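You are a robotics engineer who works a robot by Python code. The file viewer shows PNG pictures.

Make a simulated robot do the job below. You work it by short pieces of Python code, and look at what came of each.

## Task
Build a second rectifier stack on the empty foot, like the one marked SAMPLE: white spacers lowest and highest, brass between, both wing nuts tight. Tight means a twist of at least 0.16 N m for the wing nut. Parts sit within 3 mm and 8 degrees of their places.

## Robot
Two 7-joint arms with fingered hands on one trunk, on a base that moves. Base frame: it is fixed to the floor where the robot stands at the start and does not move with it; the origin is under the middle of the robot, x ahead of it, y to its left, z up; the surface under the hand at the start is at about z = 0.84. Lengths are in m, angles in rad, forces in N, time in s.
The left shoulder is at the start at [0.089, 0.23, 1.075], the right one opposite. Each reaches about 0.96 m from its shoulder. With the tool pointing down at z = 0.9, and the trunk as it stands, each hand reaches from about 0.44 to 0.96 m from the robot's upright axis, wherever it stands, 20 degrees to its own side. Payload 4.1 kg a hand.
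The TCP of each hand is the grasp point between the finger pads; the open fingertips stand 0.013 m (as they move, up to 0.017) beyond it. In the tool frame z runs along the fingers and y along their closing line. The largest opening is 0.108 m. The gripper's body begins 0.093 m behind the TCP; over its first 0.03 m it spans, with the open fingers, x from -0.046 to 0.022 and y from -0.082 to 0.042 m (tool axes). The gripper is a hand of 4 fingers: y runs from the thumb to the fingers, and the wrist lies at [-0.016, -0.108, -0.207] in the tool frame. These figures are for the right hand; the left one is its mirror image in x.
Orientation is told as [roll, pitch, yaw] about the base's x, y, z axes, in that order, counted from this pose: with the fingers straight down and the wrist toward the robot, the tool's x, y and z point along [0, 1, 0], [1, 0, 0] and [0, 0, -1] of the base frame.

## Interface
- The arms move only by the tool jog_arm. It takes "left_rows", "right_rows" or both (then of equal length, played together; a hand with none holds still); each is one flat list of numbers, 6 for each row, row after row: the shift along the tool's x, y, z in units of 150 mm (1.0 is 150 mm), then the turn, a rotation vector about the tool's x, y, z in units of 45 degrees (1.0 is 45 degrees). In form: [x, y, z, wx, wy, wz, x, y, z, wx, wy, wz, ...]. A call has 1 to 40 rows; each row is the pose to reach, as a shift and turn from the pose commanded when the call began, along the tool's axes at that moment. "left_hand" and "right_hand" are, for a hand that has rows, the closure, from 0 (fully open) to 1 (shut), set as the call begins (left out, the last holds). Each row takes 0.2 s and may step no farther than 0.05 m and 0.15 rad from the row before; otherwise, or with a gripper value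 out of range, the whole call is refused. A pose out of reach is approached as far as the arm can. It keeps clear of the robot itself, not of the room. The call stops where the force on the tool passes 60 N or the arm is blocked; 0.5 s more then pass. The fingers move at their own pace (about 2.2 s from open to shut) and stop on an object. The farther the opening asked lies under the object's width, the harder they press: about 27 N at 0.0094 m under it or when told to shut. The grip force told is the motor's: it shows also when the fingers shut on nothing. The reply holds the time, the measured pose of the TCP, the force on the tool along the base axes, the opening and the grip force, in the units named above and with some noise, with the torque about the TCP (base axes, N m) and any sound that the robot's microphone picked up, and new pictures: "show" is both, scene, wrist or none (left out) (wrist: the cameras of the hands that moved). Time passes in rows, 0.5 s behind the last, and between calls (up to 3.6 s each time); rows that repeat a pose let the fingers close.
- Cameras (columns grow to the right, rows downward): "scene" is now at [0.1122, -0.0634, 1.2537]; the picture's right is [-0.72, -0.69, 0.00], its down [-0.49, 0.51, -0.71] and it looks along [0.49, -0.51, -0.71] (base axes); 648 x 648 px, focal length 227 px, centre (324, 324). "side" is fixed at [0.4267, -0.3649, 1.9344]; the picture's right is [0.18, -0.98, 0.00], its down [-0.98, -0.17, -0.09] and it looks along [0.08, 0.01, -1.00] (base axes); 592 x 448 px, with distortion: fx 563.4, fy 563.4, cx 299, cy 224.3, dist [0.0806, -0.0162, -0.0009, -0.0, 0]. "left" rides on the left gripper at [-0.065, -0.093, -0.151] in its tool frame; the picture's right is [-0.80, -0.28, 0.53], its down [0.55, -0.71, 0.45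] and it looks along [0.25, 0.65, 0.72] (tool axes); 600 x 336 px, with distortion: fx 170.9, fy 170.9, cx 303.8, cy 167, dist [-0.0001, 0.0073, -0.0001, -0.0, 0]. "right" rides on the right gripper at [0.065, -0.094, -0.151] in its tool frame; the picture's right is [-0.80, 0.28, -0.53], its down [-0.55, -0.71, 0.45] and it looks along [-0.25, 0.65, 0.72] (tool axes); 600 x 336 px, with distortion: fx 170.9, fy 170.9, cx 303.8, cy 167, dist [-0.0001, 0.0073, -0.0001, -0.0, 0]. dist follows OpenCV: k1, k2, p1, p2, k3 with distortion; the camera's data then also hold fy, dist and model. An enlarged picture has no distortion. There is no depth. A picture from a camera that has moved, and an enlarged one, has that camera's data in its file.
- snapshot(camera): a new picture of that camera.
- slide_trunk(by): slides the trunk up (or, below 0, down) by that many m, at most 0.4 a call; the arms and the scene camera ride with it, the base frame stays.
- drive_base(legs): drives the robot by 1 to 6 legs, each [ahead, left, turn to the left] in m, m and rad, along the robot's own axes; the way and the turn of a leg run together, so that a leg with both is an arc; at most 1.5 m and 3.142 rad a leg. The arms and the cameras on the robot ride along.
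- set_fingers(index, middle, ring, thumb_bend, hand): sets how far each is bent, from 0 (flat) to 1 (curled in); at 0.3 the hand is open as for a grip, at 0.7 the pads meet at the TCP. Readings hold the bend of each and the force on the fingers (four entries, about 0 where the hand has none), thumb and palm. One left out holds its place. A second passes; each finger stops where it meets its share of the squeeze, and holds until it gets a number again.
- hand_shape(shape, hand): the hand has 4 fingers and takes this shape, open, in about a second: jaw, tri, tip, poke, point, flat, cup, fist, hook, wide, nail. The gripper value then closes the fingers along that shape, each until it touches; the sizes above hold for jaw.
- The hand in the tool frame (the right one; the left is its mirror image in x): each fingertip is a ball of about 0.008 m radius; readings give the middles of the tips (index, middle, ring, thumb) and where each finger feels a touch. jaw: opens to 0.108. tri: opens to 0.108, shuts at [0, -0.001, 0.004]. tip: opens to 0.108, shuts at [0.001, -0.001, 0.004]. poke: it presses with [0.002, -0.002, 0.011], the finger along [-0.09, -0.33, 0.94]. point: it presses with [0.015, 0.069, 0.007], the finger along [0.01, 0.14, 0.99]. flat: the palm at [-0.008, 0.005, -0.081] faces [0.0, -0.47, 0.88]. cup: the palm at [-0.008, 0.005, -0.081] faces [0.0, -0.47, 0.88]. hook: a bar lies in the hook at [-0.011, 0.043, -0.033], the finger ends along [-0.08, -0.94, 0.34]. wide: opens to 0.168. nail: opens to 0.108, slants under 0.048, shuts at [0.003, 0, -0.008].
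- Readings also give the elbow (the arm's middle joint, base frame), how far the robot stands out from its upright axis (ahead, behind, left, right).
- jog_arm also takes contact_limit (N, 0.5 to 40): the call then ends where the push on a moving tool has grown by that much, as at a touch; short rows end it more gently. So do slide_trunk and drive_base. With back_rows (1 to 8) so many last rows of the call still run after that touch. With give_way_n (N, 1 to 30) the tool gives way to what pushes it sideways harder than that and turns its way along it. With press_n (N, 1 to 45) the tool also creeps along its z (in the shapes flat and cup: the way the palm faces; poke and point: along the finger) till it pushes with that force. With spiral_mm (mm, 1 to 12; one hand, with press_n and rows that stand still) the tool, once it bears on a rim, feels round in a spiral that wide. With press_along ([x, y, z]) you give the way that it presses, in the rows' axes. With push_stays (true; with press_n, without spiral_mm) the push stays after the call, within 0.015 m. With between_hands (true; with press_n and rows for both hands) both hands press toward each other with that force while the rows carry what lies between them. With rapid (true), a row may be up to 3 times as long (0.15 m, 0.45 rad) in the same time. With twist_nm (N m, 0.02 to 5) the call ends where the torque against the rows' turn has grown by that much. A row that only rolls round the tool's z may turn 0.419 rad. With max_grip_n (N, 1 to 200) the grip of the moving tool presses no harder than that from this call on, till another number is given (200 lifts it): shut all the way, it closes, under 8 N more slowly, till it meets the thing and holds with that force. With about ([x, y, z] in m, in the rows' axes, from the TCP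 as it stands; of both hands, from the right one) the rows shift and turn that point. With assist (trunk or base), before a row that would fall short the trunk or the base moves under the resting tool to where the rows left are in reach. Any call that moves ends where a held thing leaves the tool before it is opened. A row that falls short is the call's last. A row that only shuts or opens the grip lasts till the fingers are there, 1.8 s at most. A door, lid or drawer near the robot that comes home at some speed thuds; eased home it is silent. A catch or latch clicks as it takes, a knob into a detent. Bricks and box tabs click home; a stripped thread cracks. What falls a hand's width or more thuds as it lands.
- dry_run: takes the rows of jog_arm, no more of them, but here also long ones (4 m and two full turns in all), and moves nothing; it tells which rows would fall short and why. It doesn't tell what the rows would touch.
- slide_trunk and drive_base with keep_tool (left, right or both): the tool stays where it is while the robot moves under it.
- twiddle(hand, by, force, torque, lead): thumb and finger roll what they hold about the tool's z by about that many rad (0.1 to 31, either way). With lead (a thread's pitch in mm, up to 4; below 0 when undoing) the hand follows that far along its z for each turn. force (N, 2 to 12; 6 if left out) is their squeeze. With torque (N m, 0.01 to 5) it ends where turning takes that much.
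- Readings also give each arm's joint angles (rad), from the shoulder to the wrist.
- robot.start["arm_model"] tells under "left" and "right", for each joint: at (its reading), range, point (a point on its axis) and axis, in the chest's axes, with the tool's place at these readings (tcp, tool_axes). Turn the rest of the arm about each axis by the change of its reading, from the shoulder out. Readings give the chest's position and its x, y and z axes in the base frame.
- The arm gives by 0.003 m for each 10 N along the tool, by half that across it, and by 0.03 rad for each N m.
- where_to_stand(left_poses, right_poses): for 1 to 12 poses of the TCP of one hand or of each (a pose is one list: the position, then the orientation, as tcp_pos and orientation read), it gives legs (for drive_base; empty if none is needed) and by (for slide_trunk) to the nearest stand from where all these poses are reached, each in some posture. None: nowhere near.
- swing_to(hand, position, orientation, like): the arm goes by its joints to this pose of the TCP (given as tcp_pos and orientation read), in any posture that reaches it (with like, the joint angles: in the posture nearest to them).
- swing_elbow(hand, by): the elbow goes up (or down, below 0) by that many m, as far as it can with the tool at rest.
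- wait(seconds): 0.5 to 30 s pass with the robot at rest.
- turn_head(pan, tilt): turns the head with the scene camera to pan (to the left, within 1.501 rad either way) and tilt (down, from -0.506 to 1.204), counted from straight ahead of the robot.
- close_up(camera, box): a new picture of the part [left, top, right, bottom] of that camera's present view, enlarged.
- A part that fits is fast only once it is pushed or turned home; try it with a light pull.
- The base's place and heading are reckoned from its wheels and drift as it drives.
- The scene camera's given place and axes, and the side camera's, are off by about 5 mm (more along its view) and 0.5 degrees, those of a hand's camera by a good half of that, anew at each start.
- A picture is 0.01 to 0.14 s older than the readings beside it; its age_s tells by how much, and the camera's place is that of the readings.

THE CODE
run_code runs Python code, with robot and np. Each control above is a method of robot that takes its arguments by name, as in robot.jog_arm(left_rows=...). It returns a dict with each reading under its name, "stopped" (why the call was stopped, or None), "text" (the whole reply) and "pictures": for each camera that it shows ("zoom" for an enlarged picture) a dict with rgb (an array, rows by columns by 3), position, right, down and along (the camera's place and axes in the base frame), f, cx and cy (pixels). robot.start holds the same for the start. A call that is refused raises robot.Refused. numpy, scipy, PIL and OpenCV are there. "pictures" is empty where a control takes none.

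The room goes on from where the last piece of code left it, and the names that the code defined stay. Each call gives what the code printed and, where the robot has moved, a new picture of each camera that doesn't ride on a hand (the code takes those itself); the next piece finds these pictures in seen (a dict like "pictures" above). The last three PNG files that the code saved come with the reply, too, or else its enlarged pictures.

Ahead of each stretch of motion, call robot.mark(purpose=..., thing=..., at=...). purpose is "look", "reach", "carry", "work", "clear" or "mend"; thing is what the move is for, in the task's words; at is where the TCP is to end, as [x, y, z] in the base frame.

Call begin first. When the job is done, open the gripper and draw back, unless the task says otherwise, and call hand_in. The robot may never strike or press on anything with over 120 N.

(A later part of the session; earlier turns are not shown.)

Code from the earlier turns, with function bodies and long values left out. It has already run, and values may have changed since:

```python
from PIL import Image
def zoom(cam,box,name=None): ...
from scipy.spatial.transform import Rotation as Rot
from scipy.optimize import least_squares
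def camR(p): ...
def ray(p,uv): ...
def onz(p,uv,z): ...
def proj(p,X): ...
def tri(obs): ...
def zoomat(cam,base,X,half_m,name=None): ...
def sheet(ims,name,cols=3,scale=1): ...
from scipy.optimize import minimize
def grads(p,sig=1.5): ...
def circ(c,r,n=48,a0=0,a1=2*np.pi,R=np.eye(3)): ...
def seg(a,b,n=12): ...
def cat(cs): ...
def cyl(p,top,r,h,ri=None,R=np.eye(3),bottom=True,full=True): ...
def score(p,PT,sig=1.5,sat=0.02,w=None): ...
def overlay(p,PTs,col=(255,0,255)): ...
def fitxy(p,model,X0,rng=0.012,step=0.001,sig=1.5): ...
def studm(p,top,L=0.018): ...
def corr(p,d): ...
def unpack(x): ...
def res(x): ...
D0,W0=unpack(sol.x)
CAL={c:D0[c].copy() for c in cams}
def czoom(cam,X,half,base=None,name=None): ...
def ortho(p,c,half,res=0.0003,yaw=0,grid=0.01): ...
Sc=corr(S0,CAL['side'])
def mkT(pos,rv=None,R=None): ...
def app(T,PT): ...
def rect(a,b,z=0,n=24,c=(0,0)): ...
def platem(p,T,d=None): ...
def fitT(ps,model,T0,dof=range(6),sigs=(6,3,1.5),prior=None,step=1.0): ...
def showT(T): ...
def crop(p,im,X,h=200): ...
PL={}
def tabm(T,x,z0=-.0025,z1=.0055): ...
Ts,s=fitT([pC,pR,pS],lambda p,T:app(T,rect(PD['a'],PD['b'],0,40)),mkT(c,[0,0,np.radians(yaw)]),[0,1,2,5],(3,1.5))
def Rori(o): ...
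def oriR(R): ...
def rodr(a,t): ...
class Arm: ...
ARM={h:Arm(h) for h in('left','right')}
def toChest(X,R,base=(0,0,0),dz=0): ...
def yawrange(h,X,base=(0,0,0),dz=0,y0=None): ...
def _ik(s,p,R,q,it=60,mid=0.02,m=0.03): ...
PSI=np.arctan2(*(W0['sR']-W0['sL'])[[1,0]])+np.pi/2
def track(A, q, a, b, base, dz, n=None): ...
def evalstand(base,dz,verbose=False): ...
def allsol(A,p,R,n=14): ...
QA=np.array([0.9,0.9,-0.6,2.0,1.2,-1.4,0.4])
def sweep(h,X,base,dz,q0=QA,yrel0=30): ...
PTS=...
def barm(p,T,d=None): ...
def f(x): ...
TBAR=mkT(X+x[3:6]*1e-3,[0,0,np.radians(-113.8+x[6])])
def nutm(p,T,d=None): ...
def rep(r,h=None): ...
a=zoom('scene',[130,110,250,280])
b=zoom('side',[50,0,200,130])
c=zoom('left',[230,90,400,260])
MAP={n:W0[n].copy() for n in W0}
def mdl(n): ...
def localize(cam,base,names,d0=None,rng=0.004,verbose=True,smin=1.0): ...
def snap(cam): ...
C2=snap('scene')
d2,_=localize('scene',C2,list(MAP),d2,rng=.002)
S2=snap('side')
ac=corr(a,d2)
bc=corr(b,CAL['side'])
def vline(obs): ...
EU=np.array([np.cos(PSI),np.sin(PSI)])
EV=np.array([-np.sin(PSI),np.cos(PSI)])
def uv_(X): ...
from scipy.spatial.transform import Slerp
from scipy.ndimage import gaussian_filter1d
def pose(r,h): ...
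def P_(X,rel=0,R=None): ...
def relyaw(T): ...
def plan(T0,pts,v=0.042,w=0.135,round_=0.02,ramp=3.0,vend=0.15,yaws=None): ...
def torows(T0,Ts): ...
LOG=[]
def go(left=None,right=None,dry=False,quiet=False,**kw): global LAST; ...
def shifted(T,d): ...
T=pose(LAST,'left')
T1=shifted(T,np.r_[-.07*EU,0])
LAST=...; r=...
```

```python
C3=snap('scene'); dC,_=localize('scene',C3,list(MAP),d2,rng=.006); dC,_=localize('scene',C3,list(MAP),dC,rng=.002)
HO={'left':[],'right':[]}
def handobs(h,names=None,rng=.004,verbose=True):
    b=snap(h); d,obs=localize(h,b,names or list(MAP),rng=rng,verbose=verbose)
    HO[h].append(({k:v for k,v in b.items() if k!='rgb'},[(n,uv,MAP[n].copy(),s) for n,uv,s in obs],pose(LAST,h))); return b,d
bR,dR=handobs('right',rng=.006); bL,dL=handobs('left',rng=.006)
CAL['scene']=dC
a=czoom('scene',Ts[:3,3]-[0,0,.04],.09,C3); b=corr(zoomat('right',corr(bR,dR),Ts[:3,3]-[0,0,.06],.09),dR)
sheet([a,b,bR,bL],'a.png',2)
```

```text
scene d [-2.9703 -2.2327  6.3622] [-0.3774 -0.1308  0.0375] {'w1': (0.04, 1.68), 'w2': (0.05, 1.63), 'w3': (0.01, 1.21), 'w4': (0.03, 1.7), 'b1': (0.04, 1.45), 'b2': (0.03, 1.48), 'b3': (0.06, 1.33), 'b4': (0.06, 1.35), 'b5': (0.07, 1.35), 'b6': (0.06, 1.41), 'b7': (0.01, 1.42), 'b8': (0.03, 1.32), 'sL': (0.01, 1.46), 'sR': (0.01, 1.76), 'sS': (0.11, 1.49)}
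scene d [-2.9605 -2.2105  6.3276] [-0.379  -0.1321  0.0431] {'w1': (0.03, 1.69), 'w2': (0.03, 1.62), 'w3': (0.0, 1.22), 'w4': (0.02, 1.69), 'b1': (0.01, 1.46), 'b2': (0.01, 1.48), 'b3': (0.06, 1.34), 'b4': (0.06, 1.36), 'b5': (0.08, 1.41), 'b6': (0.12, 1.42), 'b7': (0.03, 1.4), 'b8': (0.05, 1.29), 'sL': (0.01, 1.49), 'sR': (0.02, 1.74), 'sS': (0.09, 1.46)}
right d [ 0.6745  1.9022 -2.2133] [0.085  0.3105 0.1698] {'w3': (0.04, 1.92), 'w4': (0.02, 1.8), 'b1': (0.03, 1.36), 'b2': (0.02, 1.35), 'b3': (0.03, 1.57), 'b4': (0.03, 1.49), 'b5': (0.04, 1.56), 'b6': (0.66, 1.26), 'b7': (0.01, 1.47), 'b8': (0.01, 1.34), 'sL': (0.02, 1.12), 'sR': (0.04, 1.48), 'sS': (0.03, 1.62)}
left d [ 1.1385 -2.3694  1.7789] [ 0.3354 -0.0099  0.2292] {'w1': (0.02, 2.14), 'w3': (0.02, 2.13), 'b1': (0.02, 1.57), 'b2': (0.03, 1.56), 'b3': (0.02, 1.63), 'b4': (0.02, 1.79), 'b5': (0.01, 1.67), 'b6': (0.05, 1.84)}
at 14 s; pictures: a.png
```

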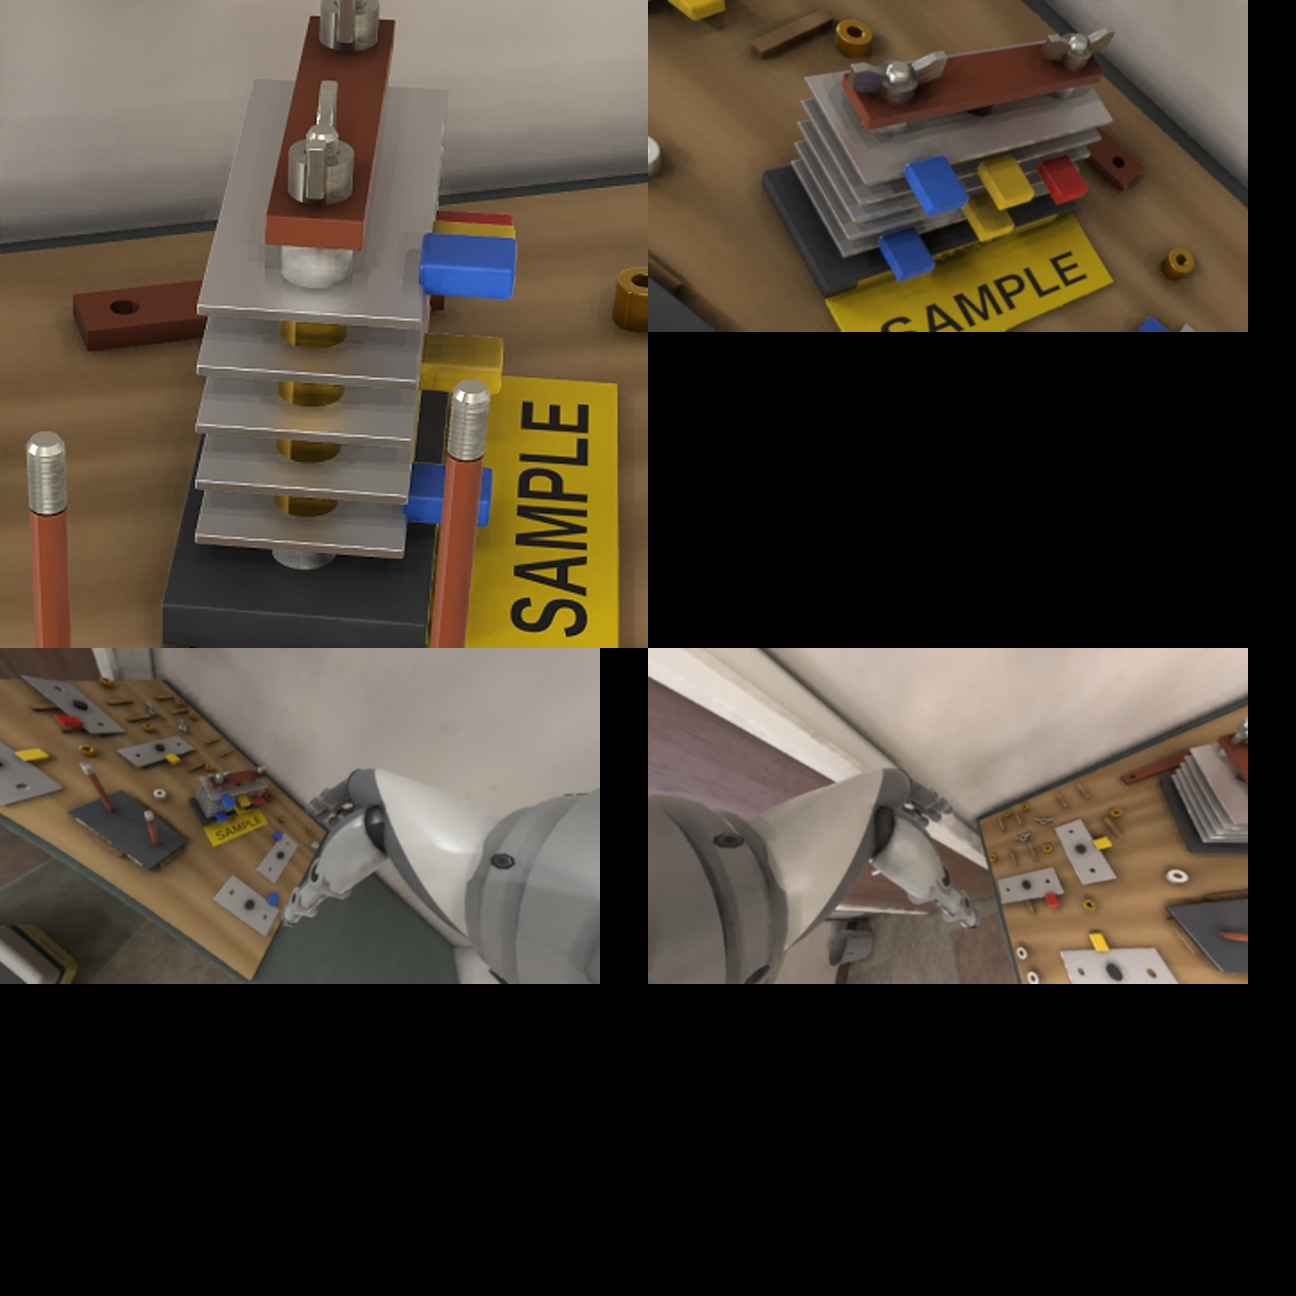

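```python
BASE=(-.127,-.0245,-.539)
PTS.update(w1=(.453,-.081,.865),w3=(.411,-.3726,.865),b2=(.688,-.319,.865),b3=(.6407,-.159,.865),w4=(.4287,-.772,.865),bar=(.55,-.553,.865),red=(.538,-.178,.87))
print(' '*12,' '.join('%5d'%k for k in range(-120,211,30)))
for dz in (0,.1):
    print(dz)
    for h,ns in(('left',['footH','footL','y2','w2','b1','b2','b3','y1','w3']),('right',['footH','footL','y1','y2','bl1','bl2','b8','w4','bar','w3','b2'])):
        for n in ns: print('%-5s %-6s'%(h,n),sweep(h,PTS[n],BASE,dz,yrel0=60 if n in('w2','y2') else (0 if n in('b1','b2','b8','w4') else 30)))
ps=[czoom('side',TBAR[:3,3],.07),czoom('scene',TBAR[:3,3],.08,C3)]
BD=dict(a=.0595,b=.0122,rh=.0046)
T,s=fitT(ps[:1],barm,TBAR,[0,1,5],(3,1.5)); print('bar',showT(T),s); TBAR=T
ims=[overlay(p,[barm(p,T)]) for p in ps]
for n in ('bl1','bl2'):
    ps=[czoom('side',PL[n][:3,3],.08),czoom('scene',PL[n][:3,3],.08,C3)]; T,s=fitT(ps,platem,PL[n],[0,1,2,5],(2,1.5)); print(n,showT(T),s); PL[n]=T
ims.append(corr(zoomat('right',corr(bR,dR),Ts[:3,3]+Ts[:3,1]*-.035-[0,0,.09],.05),dR))
sheet(ims,'a.png',3)
```

```text
-120   -90   -60   -30     0    30    60    90   120   150   180   210
0
left  footH    -    0.17  0.35  0.45  0.53  0.47  0.53  0.71  0.55  0.26  0.03   -  
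left  footL    -    0.09  0.29  0.48  0.46  0.40  0.45  0.61  0.70  0.39  0.15  0.03
left  y2       -     -     -     -     -    0.03  0.08  0.24  0.45  0.47  0.31  0.23
left  w2       -     -     -     -     -     -    0.06  0.24  0.42  0.39  0.28  0.23
left  b1       -     -    0.37  0.52  0.72  0.94  0.80   -     -     -     -     -  
left  b2       -     -    0.37  0.50  0.70  0.93  0.83   -     -     -     -     -  
left  b3      0.19  0.31  0.36  0.47  0.67  0.74  0.87  0.57  0.24   -     -     -  
left  y1      0.07  0.29  0.38  0.43  0.57  0.68  0.79  0.80  0.45  0.11   -     -  
left  w3      0.03  0.15  0.35  0.43  0.51  0.55  0.61  0.81  0.63  0.32  0.06  0.03
right footH   0.07  0.31  0.41  0.32  0.26  0.31  0.47  0.63  0.35  0.12  0.03  0.03
right footL   0.03  0.14  0.37  0.24  0.19  0.23  0.37  0.59  0.48  0.26  0.12  0.06
right y1       -    0.19  0.39  0.48  0.64  0.82  0.91  0.69   -     -     -     -  
right y2       -    0.06  0.20  0.45  0.33  0.31  0.38  0.54  0.70  0.42  0.22  0.11
right bl1     0.23  0.33  0.42  0.61  0.80  0.85  0.67  0.33   -     -     -     -  
right bl2     0.05  0.30  0.33  0.30  0.34  0.47  0.68  0.49  0.26  0.12  0.06  0.06
right b8       -     -    0.57  0.74  0.87   -     -     -     -     -     -     -  
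right w4       -     -    0.52  0.73  0.86  0.60   -     -     -     -     -     -  
right bar      -     -    0.43  0.60  0.80  0.87   -     -     -     -     -     -  
right w3      0.03  0.22  0.42  0.45  0.47  0.50  0.64  0.77  0.45  0.19  0.03  0.03
right b2     None
0.1
left  footH    -    0.09  0.31  0.49  0.46  0.40  0.45  0.61  0.69  0.38  0.14  0.03
left  footL    -    0.03  0.15  0.42  0.44  0.43  0.46  0.60  0.82  0.49  0.25  0.10
left  y2       -     -     -    0.13  0.07  0.07  0.14  0.27  0.47  0.56  0.40  0.32
left  w2       -     -     -     -     -    0.03  0.10  0.26  0.44  0.48  0.37  0.32
left  b1       -     -    0.42  0.57  0.80  1.02  0.73   -     -     -     -     -  
left  b2       -     -    0.37  0.55  0.79  0.99  0.76   -     -     -     -     -  
left  b3      0.15  0.30  0.31  0.45  0.71  0.79  0.96  0.66  0.32   -     -     -  
left  y1      0.05  0.22  0.33  0.36  0.55  0.74  0.84  0.89  0.53  0.18   -     -  
left  w3      0.03  0.07  0.26  0.34  0.44  0.62  0.67  0.84  0.72  0.39  0.14  0.03
right footH   0.03  0.15  0.39  0.24  0.19  0.24  0.37  0.60  0.46  0.25  0.10  0.05
right footL   0.03  0.03  0.26  0.26  0.21  0.25  0.36  0.57  0.58  0.35  0.22  0.17
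right y1       -    0.22  0.33  0.42  0.64  0.81  0.84  0.72   -     -     -     -  
right y2       -    0.03  0.08  0.34  0.39  0.38  0.43  0.57  0.79  0.50  0.30  0.19
right bl1     0.26  0.30  0.39  0.62  0.86  0.94  0.75  0.40   -     -     -     -  
right bl2     0.03  0.26  0.29  0.37  0.40  0.50  0.71  0.58  0.35  0.21  0.16  0.08
right b8       -     -    0.46  0.83  0.81   -     -     -     -     -     -     -  
right w4       -     -    0.60  0.82  0.96  0.44   -     -     -     -     -     -  
right bar      -     -    0.51  0.66  0.86  0.86   -     -     -     -     -     -  
right w3      0.03  0.11  0.33  0.36  0.54  0.56  0.68  0.86  0.53  0.27  0.11  0.08
right b2     None
bar [   0.5501   -0.5531    0.8633    0.        0.     -113.9318] 1.5464829443924035
bl1 [  0.3648  -0.6661   0.8557   0.       0.     156.2349] 1.8913847719642534
bl2 [ 0.2404 -0.6174  0.8555  0.      0.     67.9142] 1.898782553811095
at 14 s; pictures: a.png
```

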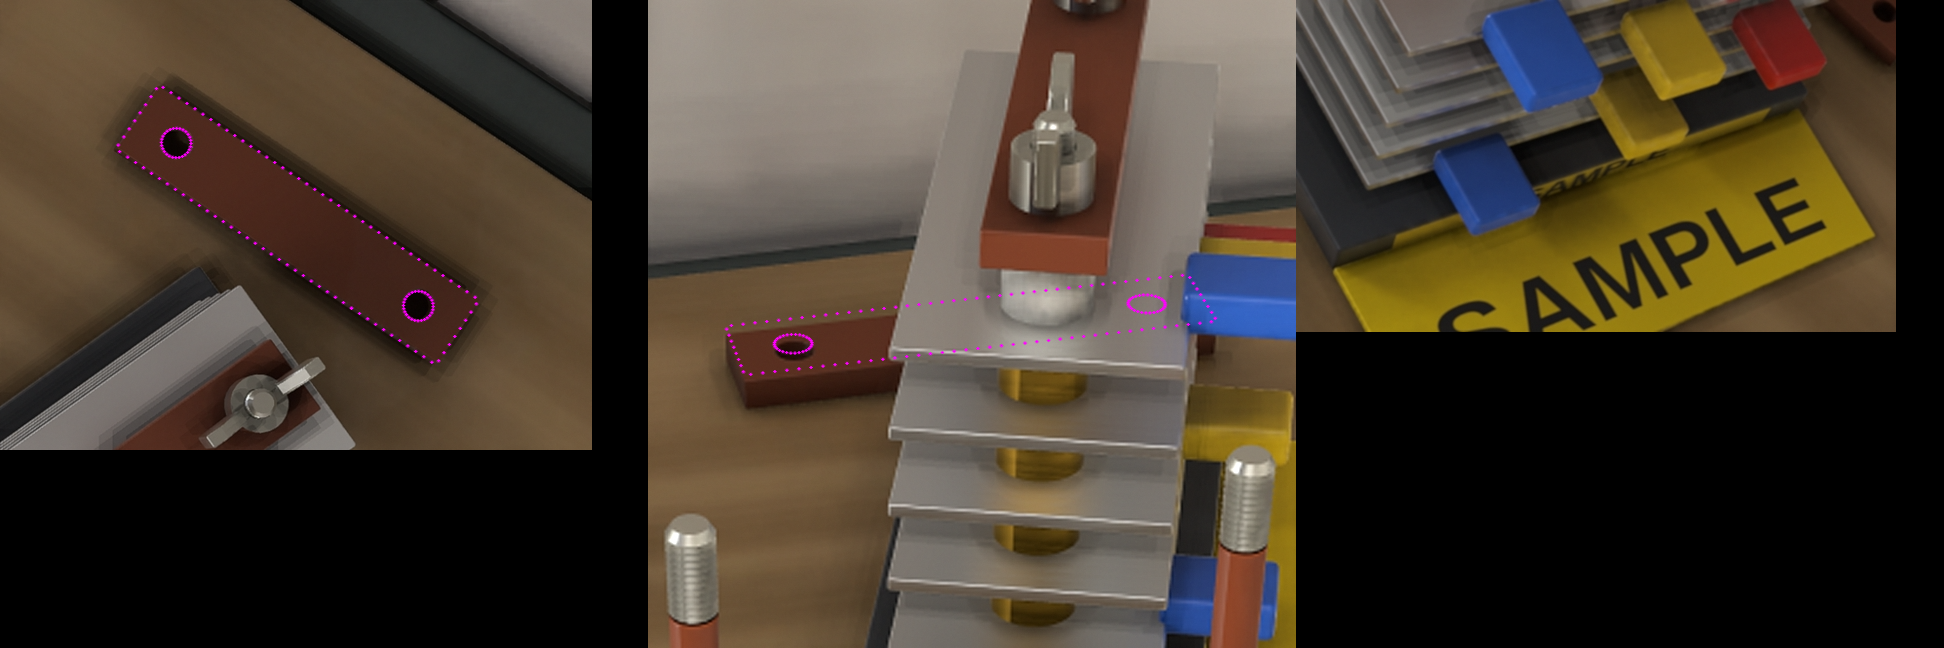

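```python
def chestT(r=None):
    r=r or LAST; R=np.array(r['chest axes']).T; u,_,v=np.linalg.svd(R); return mkT(r['chest position'],R=u@v)
def FK(h,q):
    t,R,Ps,As=ARM[h].fk(q); C=chestT(); return C@mkT(t+[.006,0,-.001],R=R),(Ps+[.003,0,0])@C[:3,:3].T+C[:3,3]
def IK(h,T,q0,it=70):
    D=np.linalg.inv(chestT())@T; return ARM[h].ik(D[:3,3]-[.006,0,-.001],D[:3,:3],q0,it=it)
def handbox(h):
    s=1 if h=='right' else -1
    return np.array([[s*x,y,z] for x in(-.051,.025) for y in(-.07,.078) for z in(-.1,.012)]+[[s*.085,-.11,-.17],[s*.085,-.08,-.14],[0,-.16,-.25],[0,-.06,-.26]])
def simswing(h,q1):
    q0=np.array(LAST[h+'_joint angles'])
    for t in np.linspace(0,1,9):
        T,Ps=FK(h,q0+t*(q1-q0)); B=handbox(h)@T[:3,:3].T+T[:3,3]; U=np.c_[B[:,:2]@EU,B[:,:2]@EV,B[:,2]]
        print(round(t,2),'tcp',np.round(np.r_[uv_(T[:3,3]),T[2,3]],3),'hand u<',U[:,0].max().round(3),'v',U[:,1].min().round(2),U[:,1].max().round(2),'z>',U[:,2].min().round(3),'elb',np.round(np.r_[uv_(Ps[3]),Ps[3][2]],2),'wr',np.round(np.r_[uv_(Ps[5]),Ps[5][2]],2))
TR1=P_(MAP['w4']+[0,0,.11],5); qR,e=IK('right',TR1,QA); print(qR,e); simswing('right',qR)
TL1=P_(MAP['w1']+[0,0,.13],-90); qL,e=IK('left',TL1,np.array([1.3,1,-1.1,1.8,2,-1.1,-.6])); print(qL,e); simswing('left',qL)
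print(go(right=plan(pose(LAST,'right'),[TR1]),dry=True))
```

```text
[ 1.3837  0.8447 -0.7952  0.9707  1.2356 -1.2764  0.1392] 7.927677072670771e-07
0.0 tcp [ 0.488 -0.424  1.114] hand u< 0.574 v -0.49 -0.36 z> 1.101 elb [ 0.05 -0.54  1.33] wr [ 0.38 -0.46  1.32]
0.12 tcp [ 0.461 -0.58   1.199] hand u< 0.54 v -0.63 -0.49 z> 1.173 elb [-0.03 -0.59  1.31] wr [ 0.31 -0.59  1.38]
0.25 tcp [ 0.412 -0.716  1.219] hand u< 0.493 v -0.78 -0.61 z> 1.182 elb [-0.07 -0.64  1.26] wr [ 0.24 -0.71  1.38]
0.38 tcp [ 0.384 -0.813  1.173] hand u< 0.465 v -0.89 -0.7 z> 1.13 elb [-0.08 -0.67  1.19] wr [ 0.21 -0.8   1.33]
0.5 tcp [ 0.401 -0.855  1.091] hand u< 0.481 v -0.95 -0.76 z> 1.047 elb [-0.05 -0.7   1.11] wr [ 0.22 -0.86  1.25]
0.62 tcp [ 0.462 -0.837  1.009] hand u< 0.544 v -0.94 -0.76 z> 0.969 elb [ 0.02 -0.69  1.06] wr [ 0.3  -0.86  1.18]
0.75 tcp [ 0.549 -0.766  0.955] hand u< 0.631 v -0.86 -0.7 z> 0.921 elb [ 0.1  -0.67  1.03] wr [ 0.4  -0.81  1.14]
0.88 tcp [ 0.635 -0.659  0.944] hand u< 0.716 v -0.74 -0.6 z> 0.919 elb [ 0.19 -0.62  1.04] wr [ 0.51 -0.7   1.14]
1.0 tcp [ 0.702 -0.536  0.977] hand u< 0.785 v -0.59 -0.46 z> 0.965 elb [ 0.27 -0.54  1.08] wr [ 0.59 -0.56  1.19]
[ 1.2453  1.4362 -0.754   2.0601  2.1781 -1.2698 -0.4704] 7.434304061509067e-07
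0.0 tcp [0.559 0.074 1.161] hand u< 0.641 v -0.03 0.14 z> 1.149 elb [0.28 0.34 1.28] wr [0.45 0.07 1.37]
0.12 tcp [ 0.494 -0.054  1.187] hand u< 0.595 v -0.08 0.1 z> 1.128 elb [0.28 0.35 1.25] wr [0.43 0.08 1.37]
0.25 tcp [ 0.443 -0.115  1.293] hand u< 0.557 v -0.15 0.15 z> 1.208 elb [0.28 0.37 1.23] wr [0.43 0.11 1.37]
0.38 tcp [ 0.463 -0.094  1.411] hand u< 0.547 v -0.15 0.2 z> 1.281 elb [0.28 0.39 1.21] wr [0.43 0.14 1.37]
0.5 tcp [ 0.549 -0.023  1.458] hand u< 0.592 v -0.11 0.23 z> 1.285 elb [0.28 0.4  1.19] wr [0.45 0.17 1.36]
0.62 tcp [0.644 0.049 1.392] hand u< 0.67 v -0.04 0.25 z> 1.273 elb [0.27 0.42 1.17] wr [0.46 0.19 1.33]
0.75 tcp [0.673 0.087 1.244] hand u< 0.697 v 0.01 0.26 z> 1.184 elb [0.26 0.43 1.15] wr [0.48 0.21 1.3 ]
0.88 tcp [0.599 0.097 1.089] hand u< 0.647 v 0.02 0.27 z> 1.059 elb [0.25 0.45 1.14] wr [0.48 0.22 1.25]
1.0 tcp [0.447 0.107 0.997] hand u< 0.498 v 0.03 0.27 z> 0.985 elb [0.23 0.46 1.12] wr [0.46 0.22 1.2 ]
right hand would fall short: row 5, 6, 7, 8, 9, 10 (row 5: joint 1, 2 at its end (1 is at the shoulder); short by 0.038 m and 0.017 rad; another posture of the arm reaches the last pose; with assist the robot looks for a place from which the rows are in reach)
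right fingertips at the last pose, as now bent (base frame): [[0.487, -0.783, 0.975], [0.482, -0.801, 0.975], [0.476, -0.818, 0.979], [0.367, -0.759, 0.977]]
at 14 s; pictures: scene, side
```

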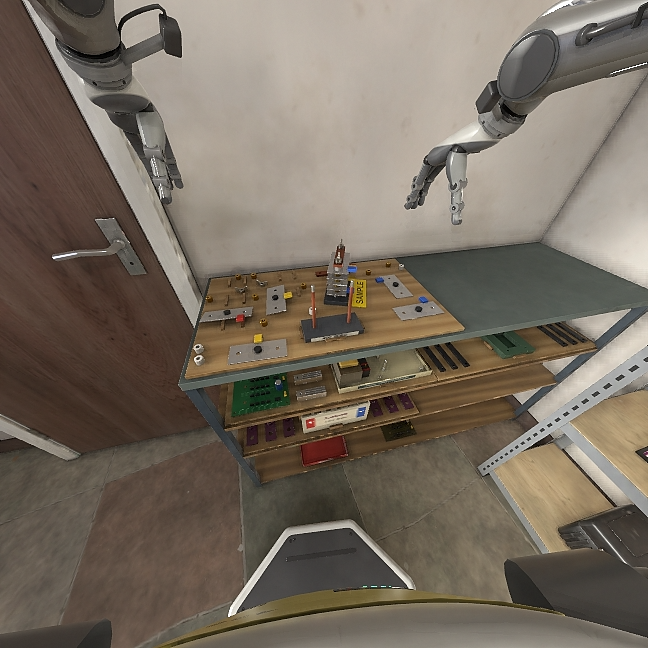

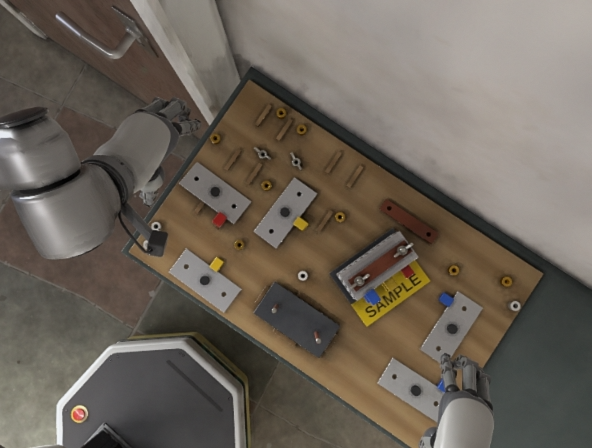

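```python
def selfmotion(h,q,sgn,n=60,step=.08,every=4):
    A=ARM[h]; q=np.array(q,float); p,R,_,_=A.fk(q); prev=None; out=[]
    for k in range(n):
        t,Rq,Ps,As=A.fk(q); J=np.vstack([np.cross(As,t-Ps).T,As.T]); v=np.linalg.svd(J)[2][-1]
        if prev is None: v=v*np.sign(v[1])*sgn
        elif v@prev<0: v=-v
        prev=v; q=q+step*v
        for _ in range(3):
            t,Rq,Ps,As=A.fk(q); J=np.vstack([np.cross(As,t-Ps).T,As.T]); q=q+np.linalg.pinv(J)@np.r_[p-t,Rot.from_matrix(R@Rq.T).as_rotvec()]
        out.append(q.copy())
        if every and k%every==0:
            E=FK(h,q)[1][3]; print(k,np.round(q,2),'m',round(A.margin(q),2),'elb',np.round(np.r_[uv_(E),E[2]],2))
        if A.margin(q)<-.1: break
    return out
o=selfmotion('right',LAST['right_joint angles'],-1,90)
```

```text
0 [-0.57  2.53  0.85  1.75  2.12 -0.83  0.43] m 0.03 elb [ 0.05 -0.55  1.33]
4 [-0.71  2.47  1.06  1.76  1.98 -0.93  0.5 ] m 0.1 elb [ 0.06 -0.57  1.3 ]
8 [-0.88  2.43  1.28  1.77  1.88 -1.02  0.55] m 0.14 elb [ 0.07 -0.59  1.28]
12 [-1.06  2.41  1.51  1.77  1.79 -1.11  0.57] m 0.09 elb [ 0.08 -0.6   1.25]
16 [-1.24  2.41  1.74  1.77  1.7  -1.2   0.59] m -0.09 elb [ 0.09 -0.61  1.23]
at 14 s; pictures: none, as the robot has not moved
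```

```python
QB=np.array(LAST['left_joint angles'])
def sweep2(h,X,q0,y0,dz=0):
    A=ARM[h]; sg=1 if h=='right' else -1
    p,R=toChest(X,Rori([0,0,PSI+sg*np.radians(y0)]),BASE,dz); q1,e=A.ik(p,R,q0,it=70); out={}
    if e>.002: return None
    for s,lim in((-1,-210),(1,210)):
        q=q1
        for yr in range(y0,lim+s,s*10):
            p,R=toChest(X,Rori([0,0,PSI+sg*np.radians(yr)]),BASE,dz); q,e=A.ik(p,R,q,it=30)
            if e>.002: break
            out[yr]=A.margin(q)
    return ' '.join('%5.2f'%out[k] if k in out else '  -  ' for k in range(-210,121,30))
print(' '*12,' '.join('%5d'%k for k in range(-210,121,30)))
for n in ['footH','footL','y2','w2','b1','b3','red','y1']: print('%-5s %-6s'%('leftB',n),sweep2('left',PTS[n],QB,-10))
TR1=P_(MAP['w3']+[0,0,.21],90); qR,e=IK('right',TR1,np.array([1.3,1.04,-1.07,1.76,1.98,-1.13,-0.62])); print(qR,e); simswing('right',qR)
TR1=P_(MAP['w3']+[0,0,.21],30); qR,e=IK('right',TR1,QA); print(qR,e); simswing('right',qR)
```

```text
-210  -180  -150  -120   -90   -60   -30     0    30    60    90   120
leftB footH    -     -     -     -    0.04  0.25  0.44  0.64  0.85  0.20   -     -  
leftB footL   0.56  0.24  0.04  0.04  0.18  0.35  0.52  0.72  0.78  0.30   -     -  
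leftB y2      0.66  0.43  0.32  0.31  0.36  0.44  0.46  0.33  0.32  0.16   -     -  
leftB w2      0.55  0.37  0.29  0.29  0.34  0.39  0.25  0.18  0.26   -     -     -  
leftB b1       -     -     -     -     -    0.23  0.72  0.52   -     -     -     -  
leftB b3       -     -     -    0.07  0.30  0.49  0.72  0.80   -     -     -     -  
leftB red     0.30  0.10  0.07  0.17  0.30  0.44  0.60  0.72  0.38   -     -     -  
leftB y1       -     -     -     -    0.20  0.42  0.63  0.90  0.50   -     -     -  
[ 1.6379  0.7503 -0.8701  1.434   2.0618 -1.4893 -0.5319] 1.837115287410868e-07
0.0 tcp [ 0.488 -0.424  1.114] hand u< 0.574 v -0.49 -0.36 z> 1.101 elb [ 0.05 -0.54  1.33] wr [ 0.38 -0.46  1.32]
0.12 tcp [ 0.442 -0.55   1.179] hand u< 0.525 v -0.61 -0.47 z> 1.157 elb [-0.03 -0.59  1.31] wr [ 0.31 -0.58  1.37]
0.25 tcp [ 0.398 -0.639  1.182] hand u< 0.479 v -0.7 -0.57 z> 1.15 elb [-0.08 -0.64  1.25] wr [ 0.25 -0.68  1.36]
0.38 tcp [ 0.388 -0.676  1.141] hand u< 0.472 v -0.75 -0.63 z> 1.101 elb [-0.08 -0.68  1.18] wr [ 0.23 -0.75  1.31]
0.5 tcp [ 0.419 -0.654  1.088] hand u< 0.509 v -0.78 -0.61 z> 1.042 elb [-0.03 -0.7   1.11] wr [ 0.28 -0.76  1.24]
0.62 tcp [ 0.474 -0.575  1.053] hand u< 0.568 v -0.75 -0.52 z> 1.004 elb [ 0.05 -0.69  1.06] wr [ 0.36 -0.72  1.2 ]
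0.75 tcp [ 0.522 -0.453  1.045] hand u< 0.612 v -0.66 -0.38 z> 1.0 elb [ 0.15 -0.65  1.06] wr [ 0.46 -0.62  1.2 ]
0.88 tcp [ 0.541 -0.311  1.059] hand u< 0.621 v -0.52 -0.23 z> 1.025 elb [ 0.24 -0.58  1.09] wr [ 0.53 -0.47  1.23]
1.0 tcp [ 0.526 -0.177  1.077] hand u< 0.577 v -0.34 -0.1 z> 1.065 elb [ 0.29 -0.48  1.15] wr [ 0.54 -0.28  1.29]
[ 1.6814  0.8922 -1.0474  1.8743  1.48   -1.3179  0.7635] 2.578789068952787e-06
0.0 tcp [ 0.488 -0.424  1.114] hand u< 0.574 v -0.49 -0.36 z> 1.101 elb [ 0.05 -0.54  1.33] wr [ 0.38 -0.46  1.32]
0.12 tcp [ 0.445 -0.541  1.169] hand u< 0.524 v -0.6 -0.46 z> 1.147 elb [-0.03 -0.59  1.31] wr [ 0.31 -0.56  1.36]
0.25 tcp [ 0.406 -0.62   1.17 ] hand u< 0.487 v -0.69 -0.54 z> 1.139 elb [-0.08 -0.63  1.26] wr [ 0.25 -0.64  1.35]
0.38 tcp [ 0.399 -0.651  1.134] hand u< 0.48 v -0.74 -0.59 z> 1.096 elb [-0.08 -0.67  1.19] wr [ 0.24 -0.69  1.31]
0.5 tcp [ 0.428 -0.627  1.088] hand u< 0.509 v -0.72 -0.59 z> 1.048 elb [-0.04 -0.69  1.13] wr [ 0.28 -0.7   1.26]
0.62 tcp [ 0.478 -0.55   1.058] hand u< 0.557 v -0.66 -0.52 z> 1.018 elb [ 0.03 -0.69  1.09] wr [ 0.34 -0.65  1.23]
0.75 tcp [ 0.521 -0.434  1.052] hand u< 0.606 v -0.55 -0.4 z> 1.016 elb [ 0.12 -0.66  1.08] wr [ 0.41 -0.55  1.23]
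0.88 tcp [ 0.538 -0.301  1.063] hand u< 0.633 v -0.42 -0.25 z> 1.036 elb [ 0.21 -0.6   1.11] wr [ 0.45 -0.4   1.26]
1.0 tcp [ 0.526 -0.177  1.077] hand u< 0.619 v -0.26 -0.12 z> 1.065 elb [ 0.26 -0.52  1.17] wr [ 0.44 -0.24  1.29]
at 14 s; pictures: none, as the robot has not moved
```

```python
def mark(purpose,thing,T): robot.mark(purpose=purpose,thing=thing,at=[float(x) for x in (T[:3,3] if np.ndim(T)==2 else T)])
def shape(h,s):
    global LAST
    r=robot.hand_shape(shape=s,hand=h); LAST=r; print(h,s,r[h+'_bend'],r[h+'_fingertips'],r[h+'_width']); return r
T1=P_(MAP['w1']+[0,0,.05],-30)
pth=plan(pose(LAST,'left'),[shifted(T1,[0,0,.04]),T1],round_=.04)
txt=go(left=pth,dry=True); print(len(pth),txt)
if txt.startswith('every row'):
    mark('reach','white spacer',T1)
    shape('left','nail')
    r=go(left=pth,left_hand=0.70); print(r['left_fingertips'],r['left_bend'],T1[:3,3])
    b=snap('left'); X=pose(LAST,'left')[:3,3]
    sheet([czoom('scene',X+[0,0,.04],.11,C3),czoom('side',X+[0,0,.05],.12),zoomat('left',b,X,.07),b],'a.png',2)
```

```text
10 every row is in reach
left fingertips at the last pose, as now bent (base frame): [[0.481, -0.134, 0.913], [0.497, -0.123, 0.913], [0.512, -0.113, 0.917], [0.422, -0.026, 0.915]]
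left nail [0.31, 0.92, 0.92, 0.31] [[-0.0001, 0.0603, 0.0044], [0.0105, -0.0046, -0.0488], [0.0276, -0.0095, -0.0541], [0.007, -0.0611, 0.002]] 0.1042
t 17.3 stopped: None
left pos [0.4535, -0.0814, 0.9148] ori [ -0.3   0.1 -53.6] F [-0.1, -0.5, -0.5] M [-0.02, 0.02, 0.0] w 0.033 g 0.0 q [1.559, 1.56, -1.424, 2.098, -1.644, 0.894, -2.559] elb [0.3675, 0.3453, 1.1734]
  * left joints allow a turn about the tool's z of : [0.175, -5.934]
  * stops so far : 1
[[-0.0005, 0.0243, -0.0081], [0.0096, -0.0043, -0.0513], [0.027, -0.0086, -0.06], [-0.0001, -0.0232, -0.0097]] [0.65, 0.93, 0.95, 0.3] [ 0.453 -0.081  0.917]
at 17 s; pictures: scene, side, a.png
```

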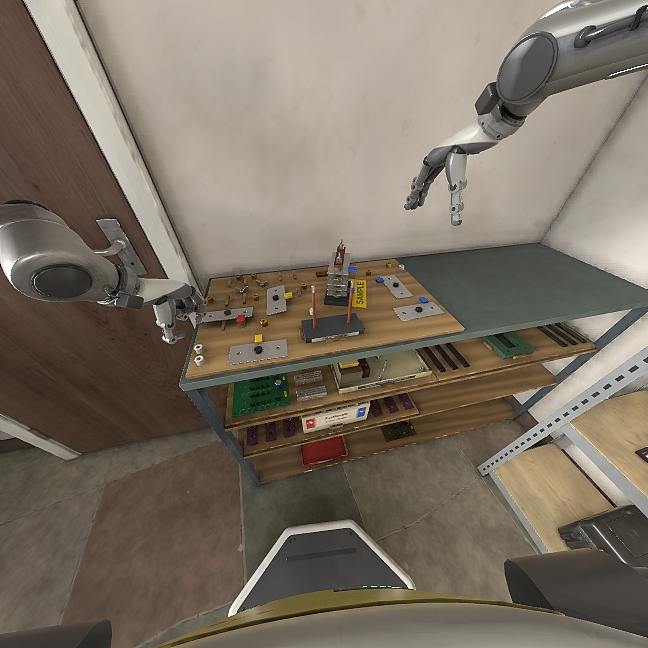

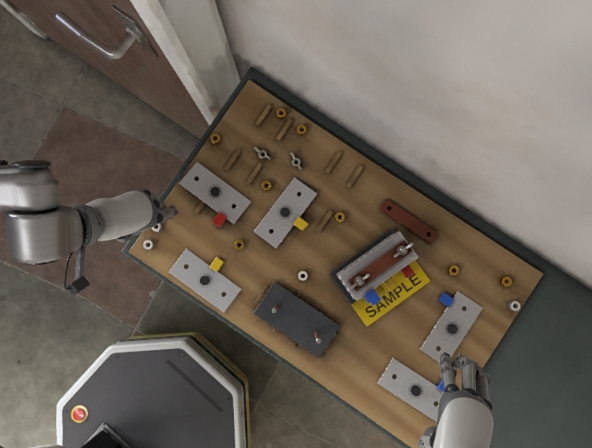

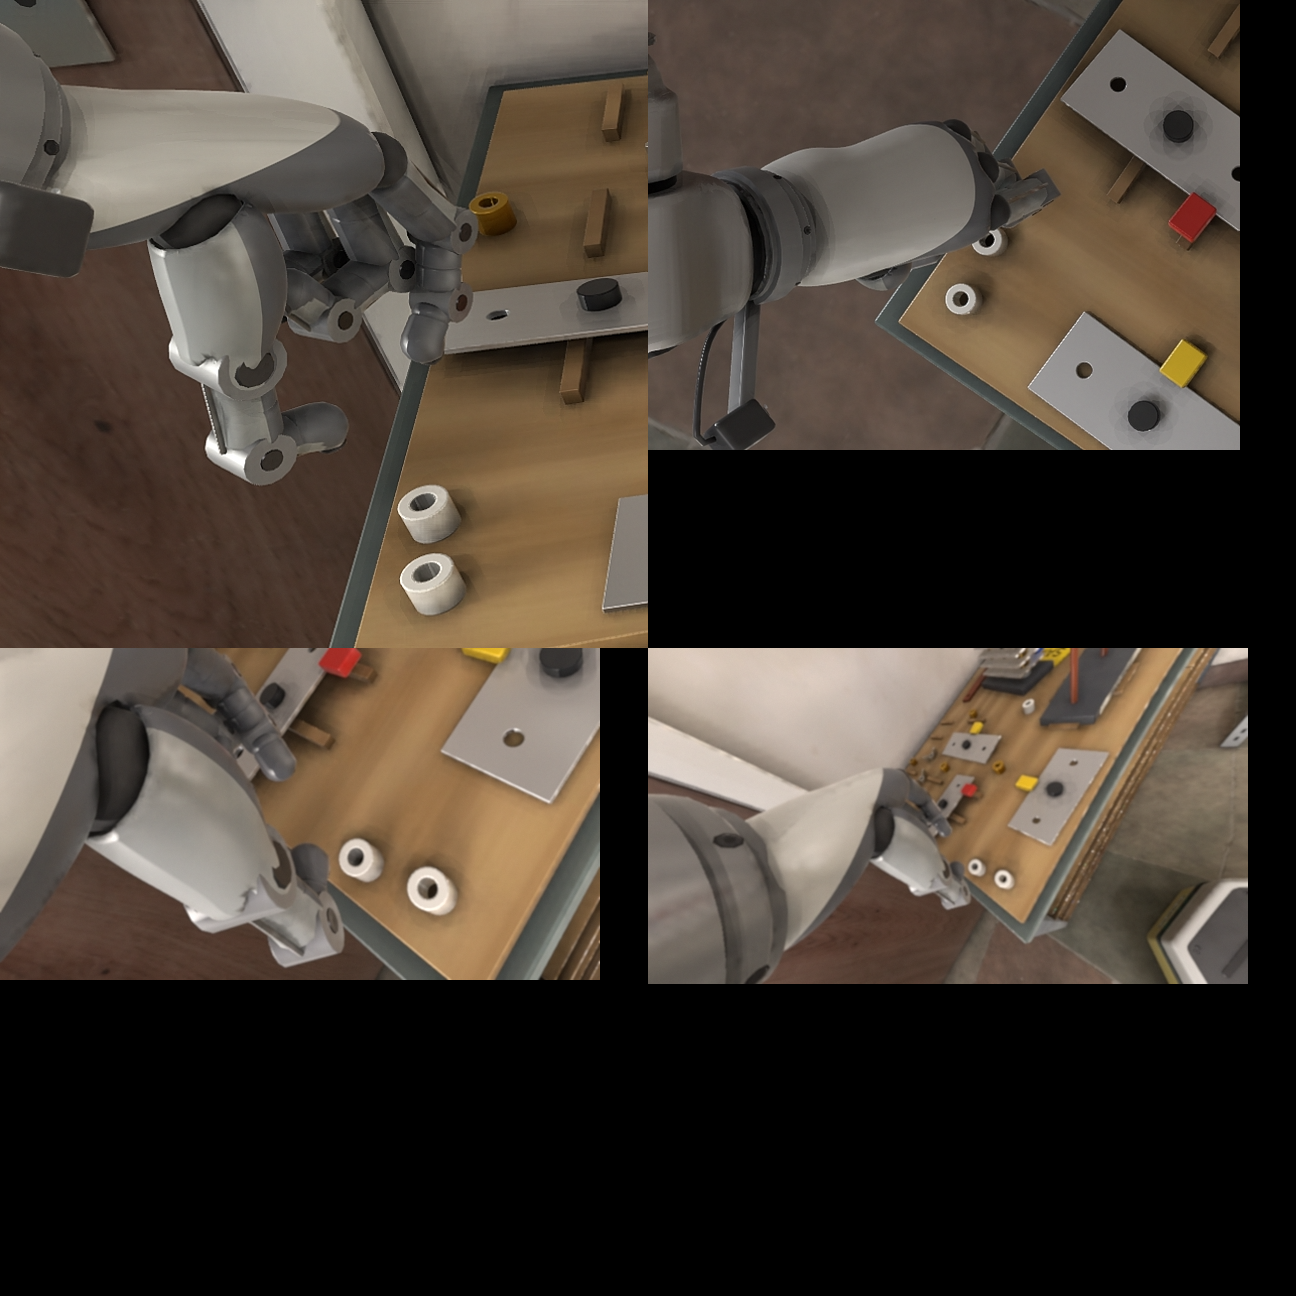

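```python
def sphere(p,c,r,n=40):
    v=np.array(c)-p['position']; v/=np.linalg.norm(v); a=np.cross(v,[0,0,1.]); a/=np.linalg.norm(a); return circ(c,r,n,R=np.c_[a,np.cross(v,a),v])
TL=pose(LAST,'left'); tips=np.array(LAST['left_fingertips'])@TL[:3,:3].T+TL[:3,3]
bL,dL=handobs('left',['w1','w2','w3','b4','b5','b6','sL'])
a=czoom('scene',TL[:3,3]+[0,0,.015],.05,C3); b=zoomat('left',bL,TL[:3,3]+[0,0,.01],.035)
sheet([a,overlay(a,[sphere(a,t,.008) for t in tips]),b,overlay(corr(b,CAL['left']),[sphere(b,t,.008) for t in tips])],'a.png',2)
```

```text
left d [-1.799  -4.6106  4.2104] [0.194  0.0429 0.1693] {'w1': (0.01, 1.99), 'w2': (0.01, 1.99), 'b4': (0.01, 1.21), 'b6': (0.01, 1.29)}
at 17 s; pictures: a.png
```

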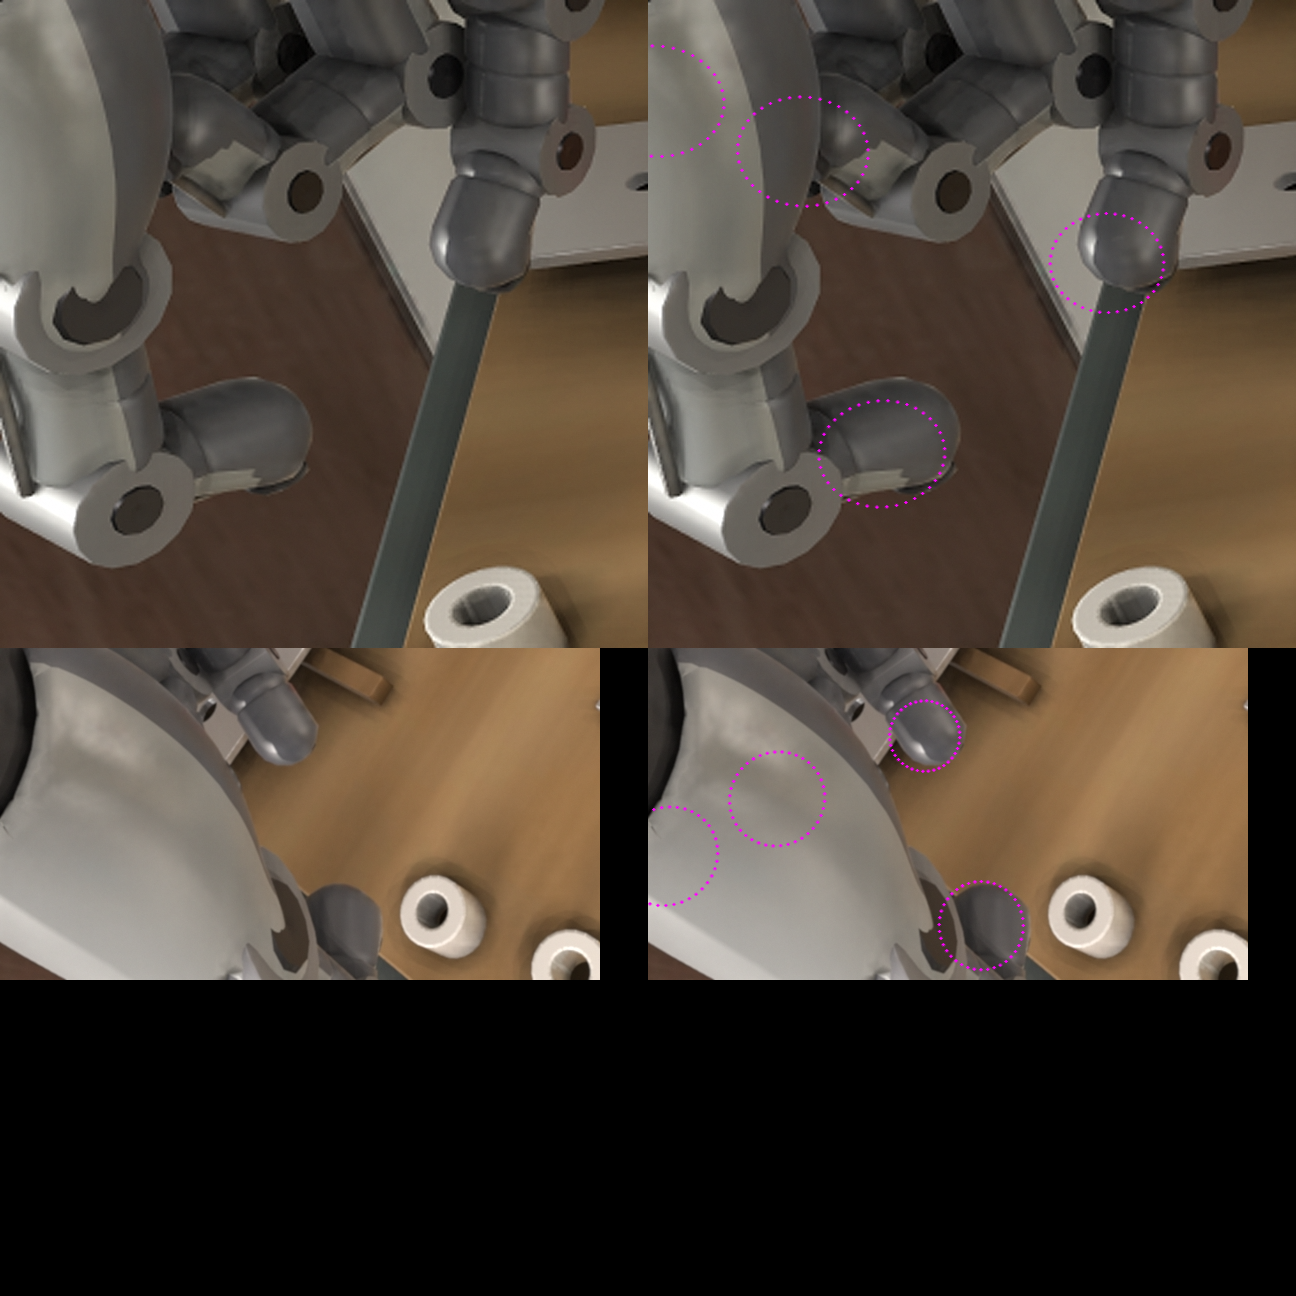

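```python
def arcfit(p,c,r,a0,a1,rng=.007):
    # fit the outline of a ball over image angles a0..a1 (deg; 0 right, 90 down); returns 3D point on the found ray
    c=np.array(c); v=c-p['position']; v/=np.linalg.norm(v); e1=np.array(p['right'])-v*(v@p['right']); e1/=np.linalg.norm(e1); e2=np.cross(v,e1); R=np.c_[e1,e2,v]
    m=lambda x:circ(c+(e1*x[0]+e2*x[1])*1e-3,r+x[2]*1e-3,40,np.radians(a0),np.radians(a1),R=R)
    g=np.arange(-rng*1e3,rng*1e3+.01,.5); best=max((score(p,m([a,b,0]),2.5),a,b) for a in g for b in g)
    x=np.array([best[1],best[2],0]); o=minimize(lambda x:-score(p,m(x),1.5)+.1*x[2]**2,x,method='Nelder-Mead',options=dict(initial_simplex=np.vstack([x,x+.3*np.eye(3)])))
    return c+(e1*o.x[0]+e2*o.x[1])*1e-3,o.x,m(o.x)
bq=corr(b,CAL['left']); ms=[];TO=[]
for p,cam,i,a0,a1 in [(a,'scene',0,60,215),(a,'scene',3,-110,35),(bq,'left',0,20,170),(bq,'left',3,-135,10)]:
    X,x,m=arcfit(p,tips[i],.0076,a0,a1,.006 if cam=='scene' else .002); ms.append(m); print(cam,i,x)
    TO.append((cam,'left',pose(LAST,'left'),np.array(LAST['left_fingertips'][i]),{k:v for k,v in (p if cam=='scene' else b).items() if k[0]!='_' and k!='rgb'},proj(p,X)))
ims=[overlay(a,ms[:2]),overlay(bq,ms[2:])]
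# right hand tips in scene and side
TRr=pose(LAST,'right'); tr=np.array(LAST['right_fingertips'])@TRr[:3,:3].T+TRr[:3,3]
a2=czoom('scene',TRr[:3,3],.075,C3); s2=czoom('side',TRr[:3,3],.075)
ims+=[overlay(a2,[sphere(a2,t,.0076) for t in tr]),overlay(s2,[sphere(s2,t,.0076) for t in tr])]
sheet(ims,'a.png',2)
```

```text
scene 0 [ 3.2933 -3.3909 -0.0614]
scene 3 [ 2.2907 -3.3574  0.1862]
left 0 [ 1.5264 -0.878   0.0365]
left 3 [1.1147 0.3488 0.2641]
at 17 s; pictures: a.png
```

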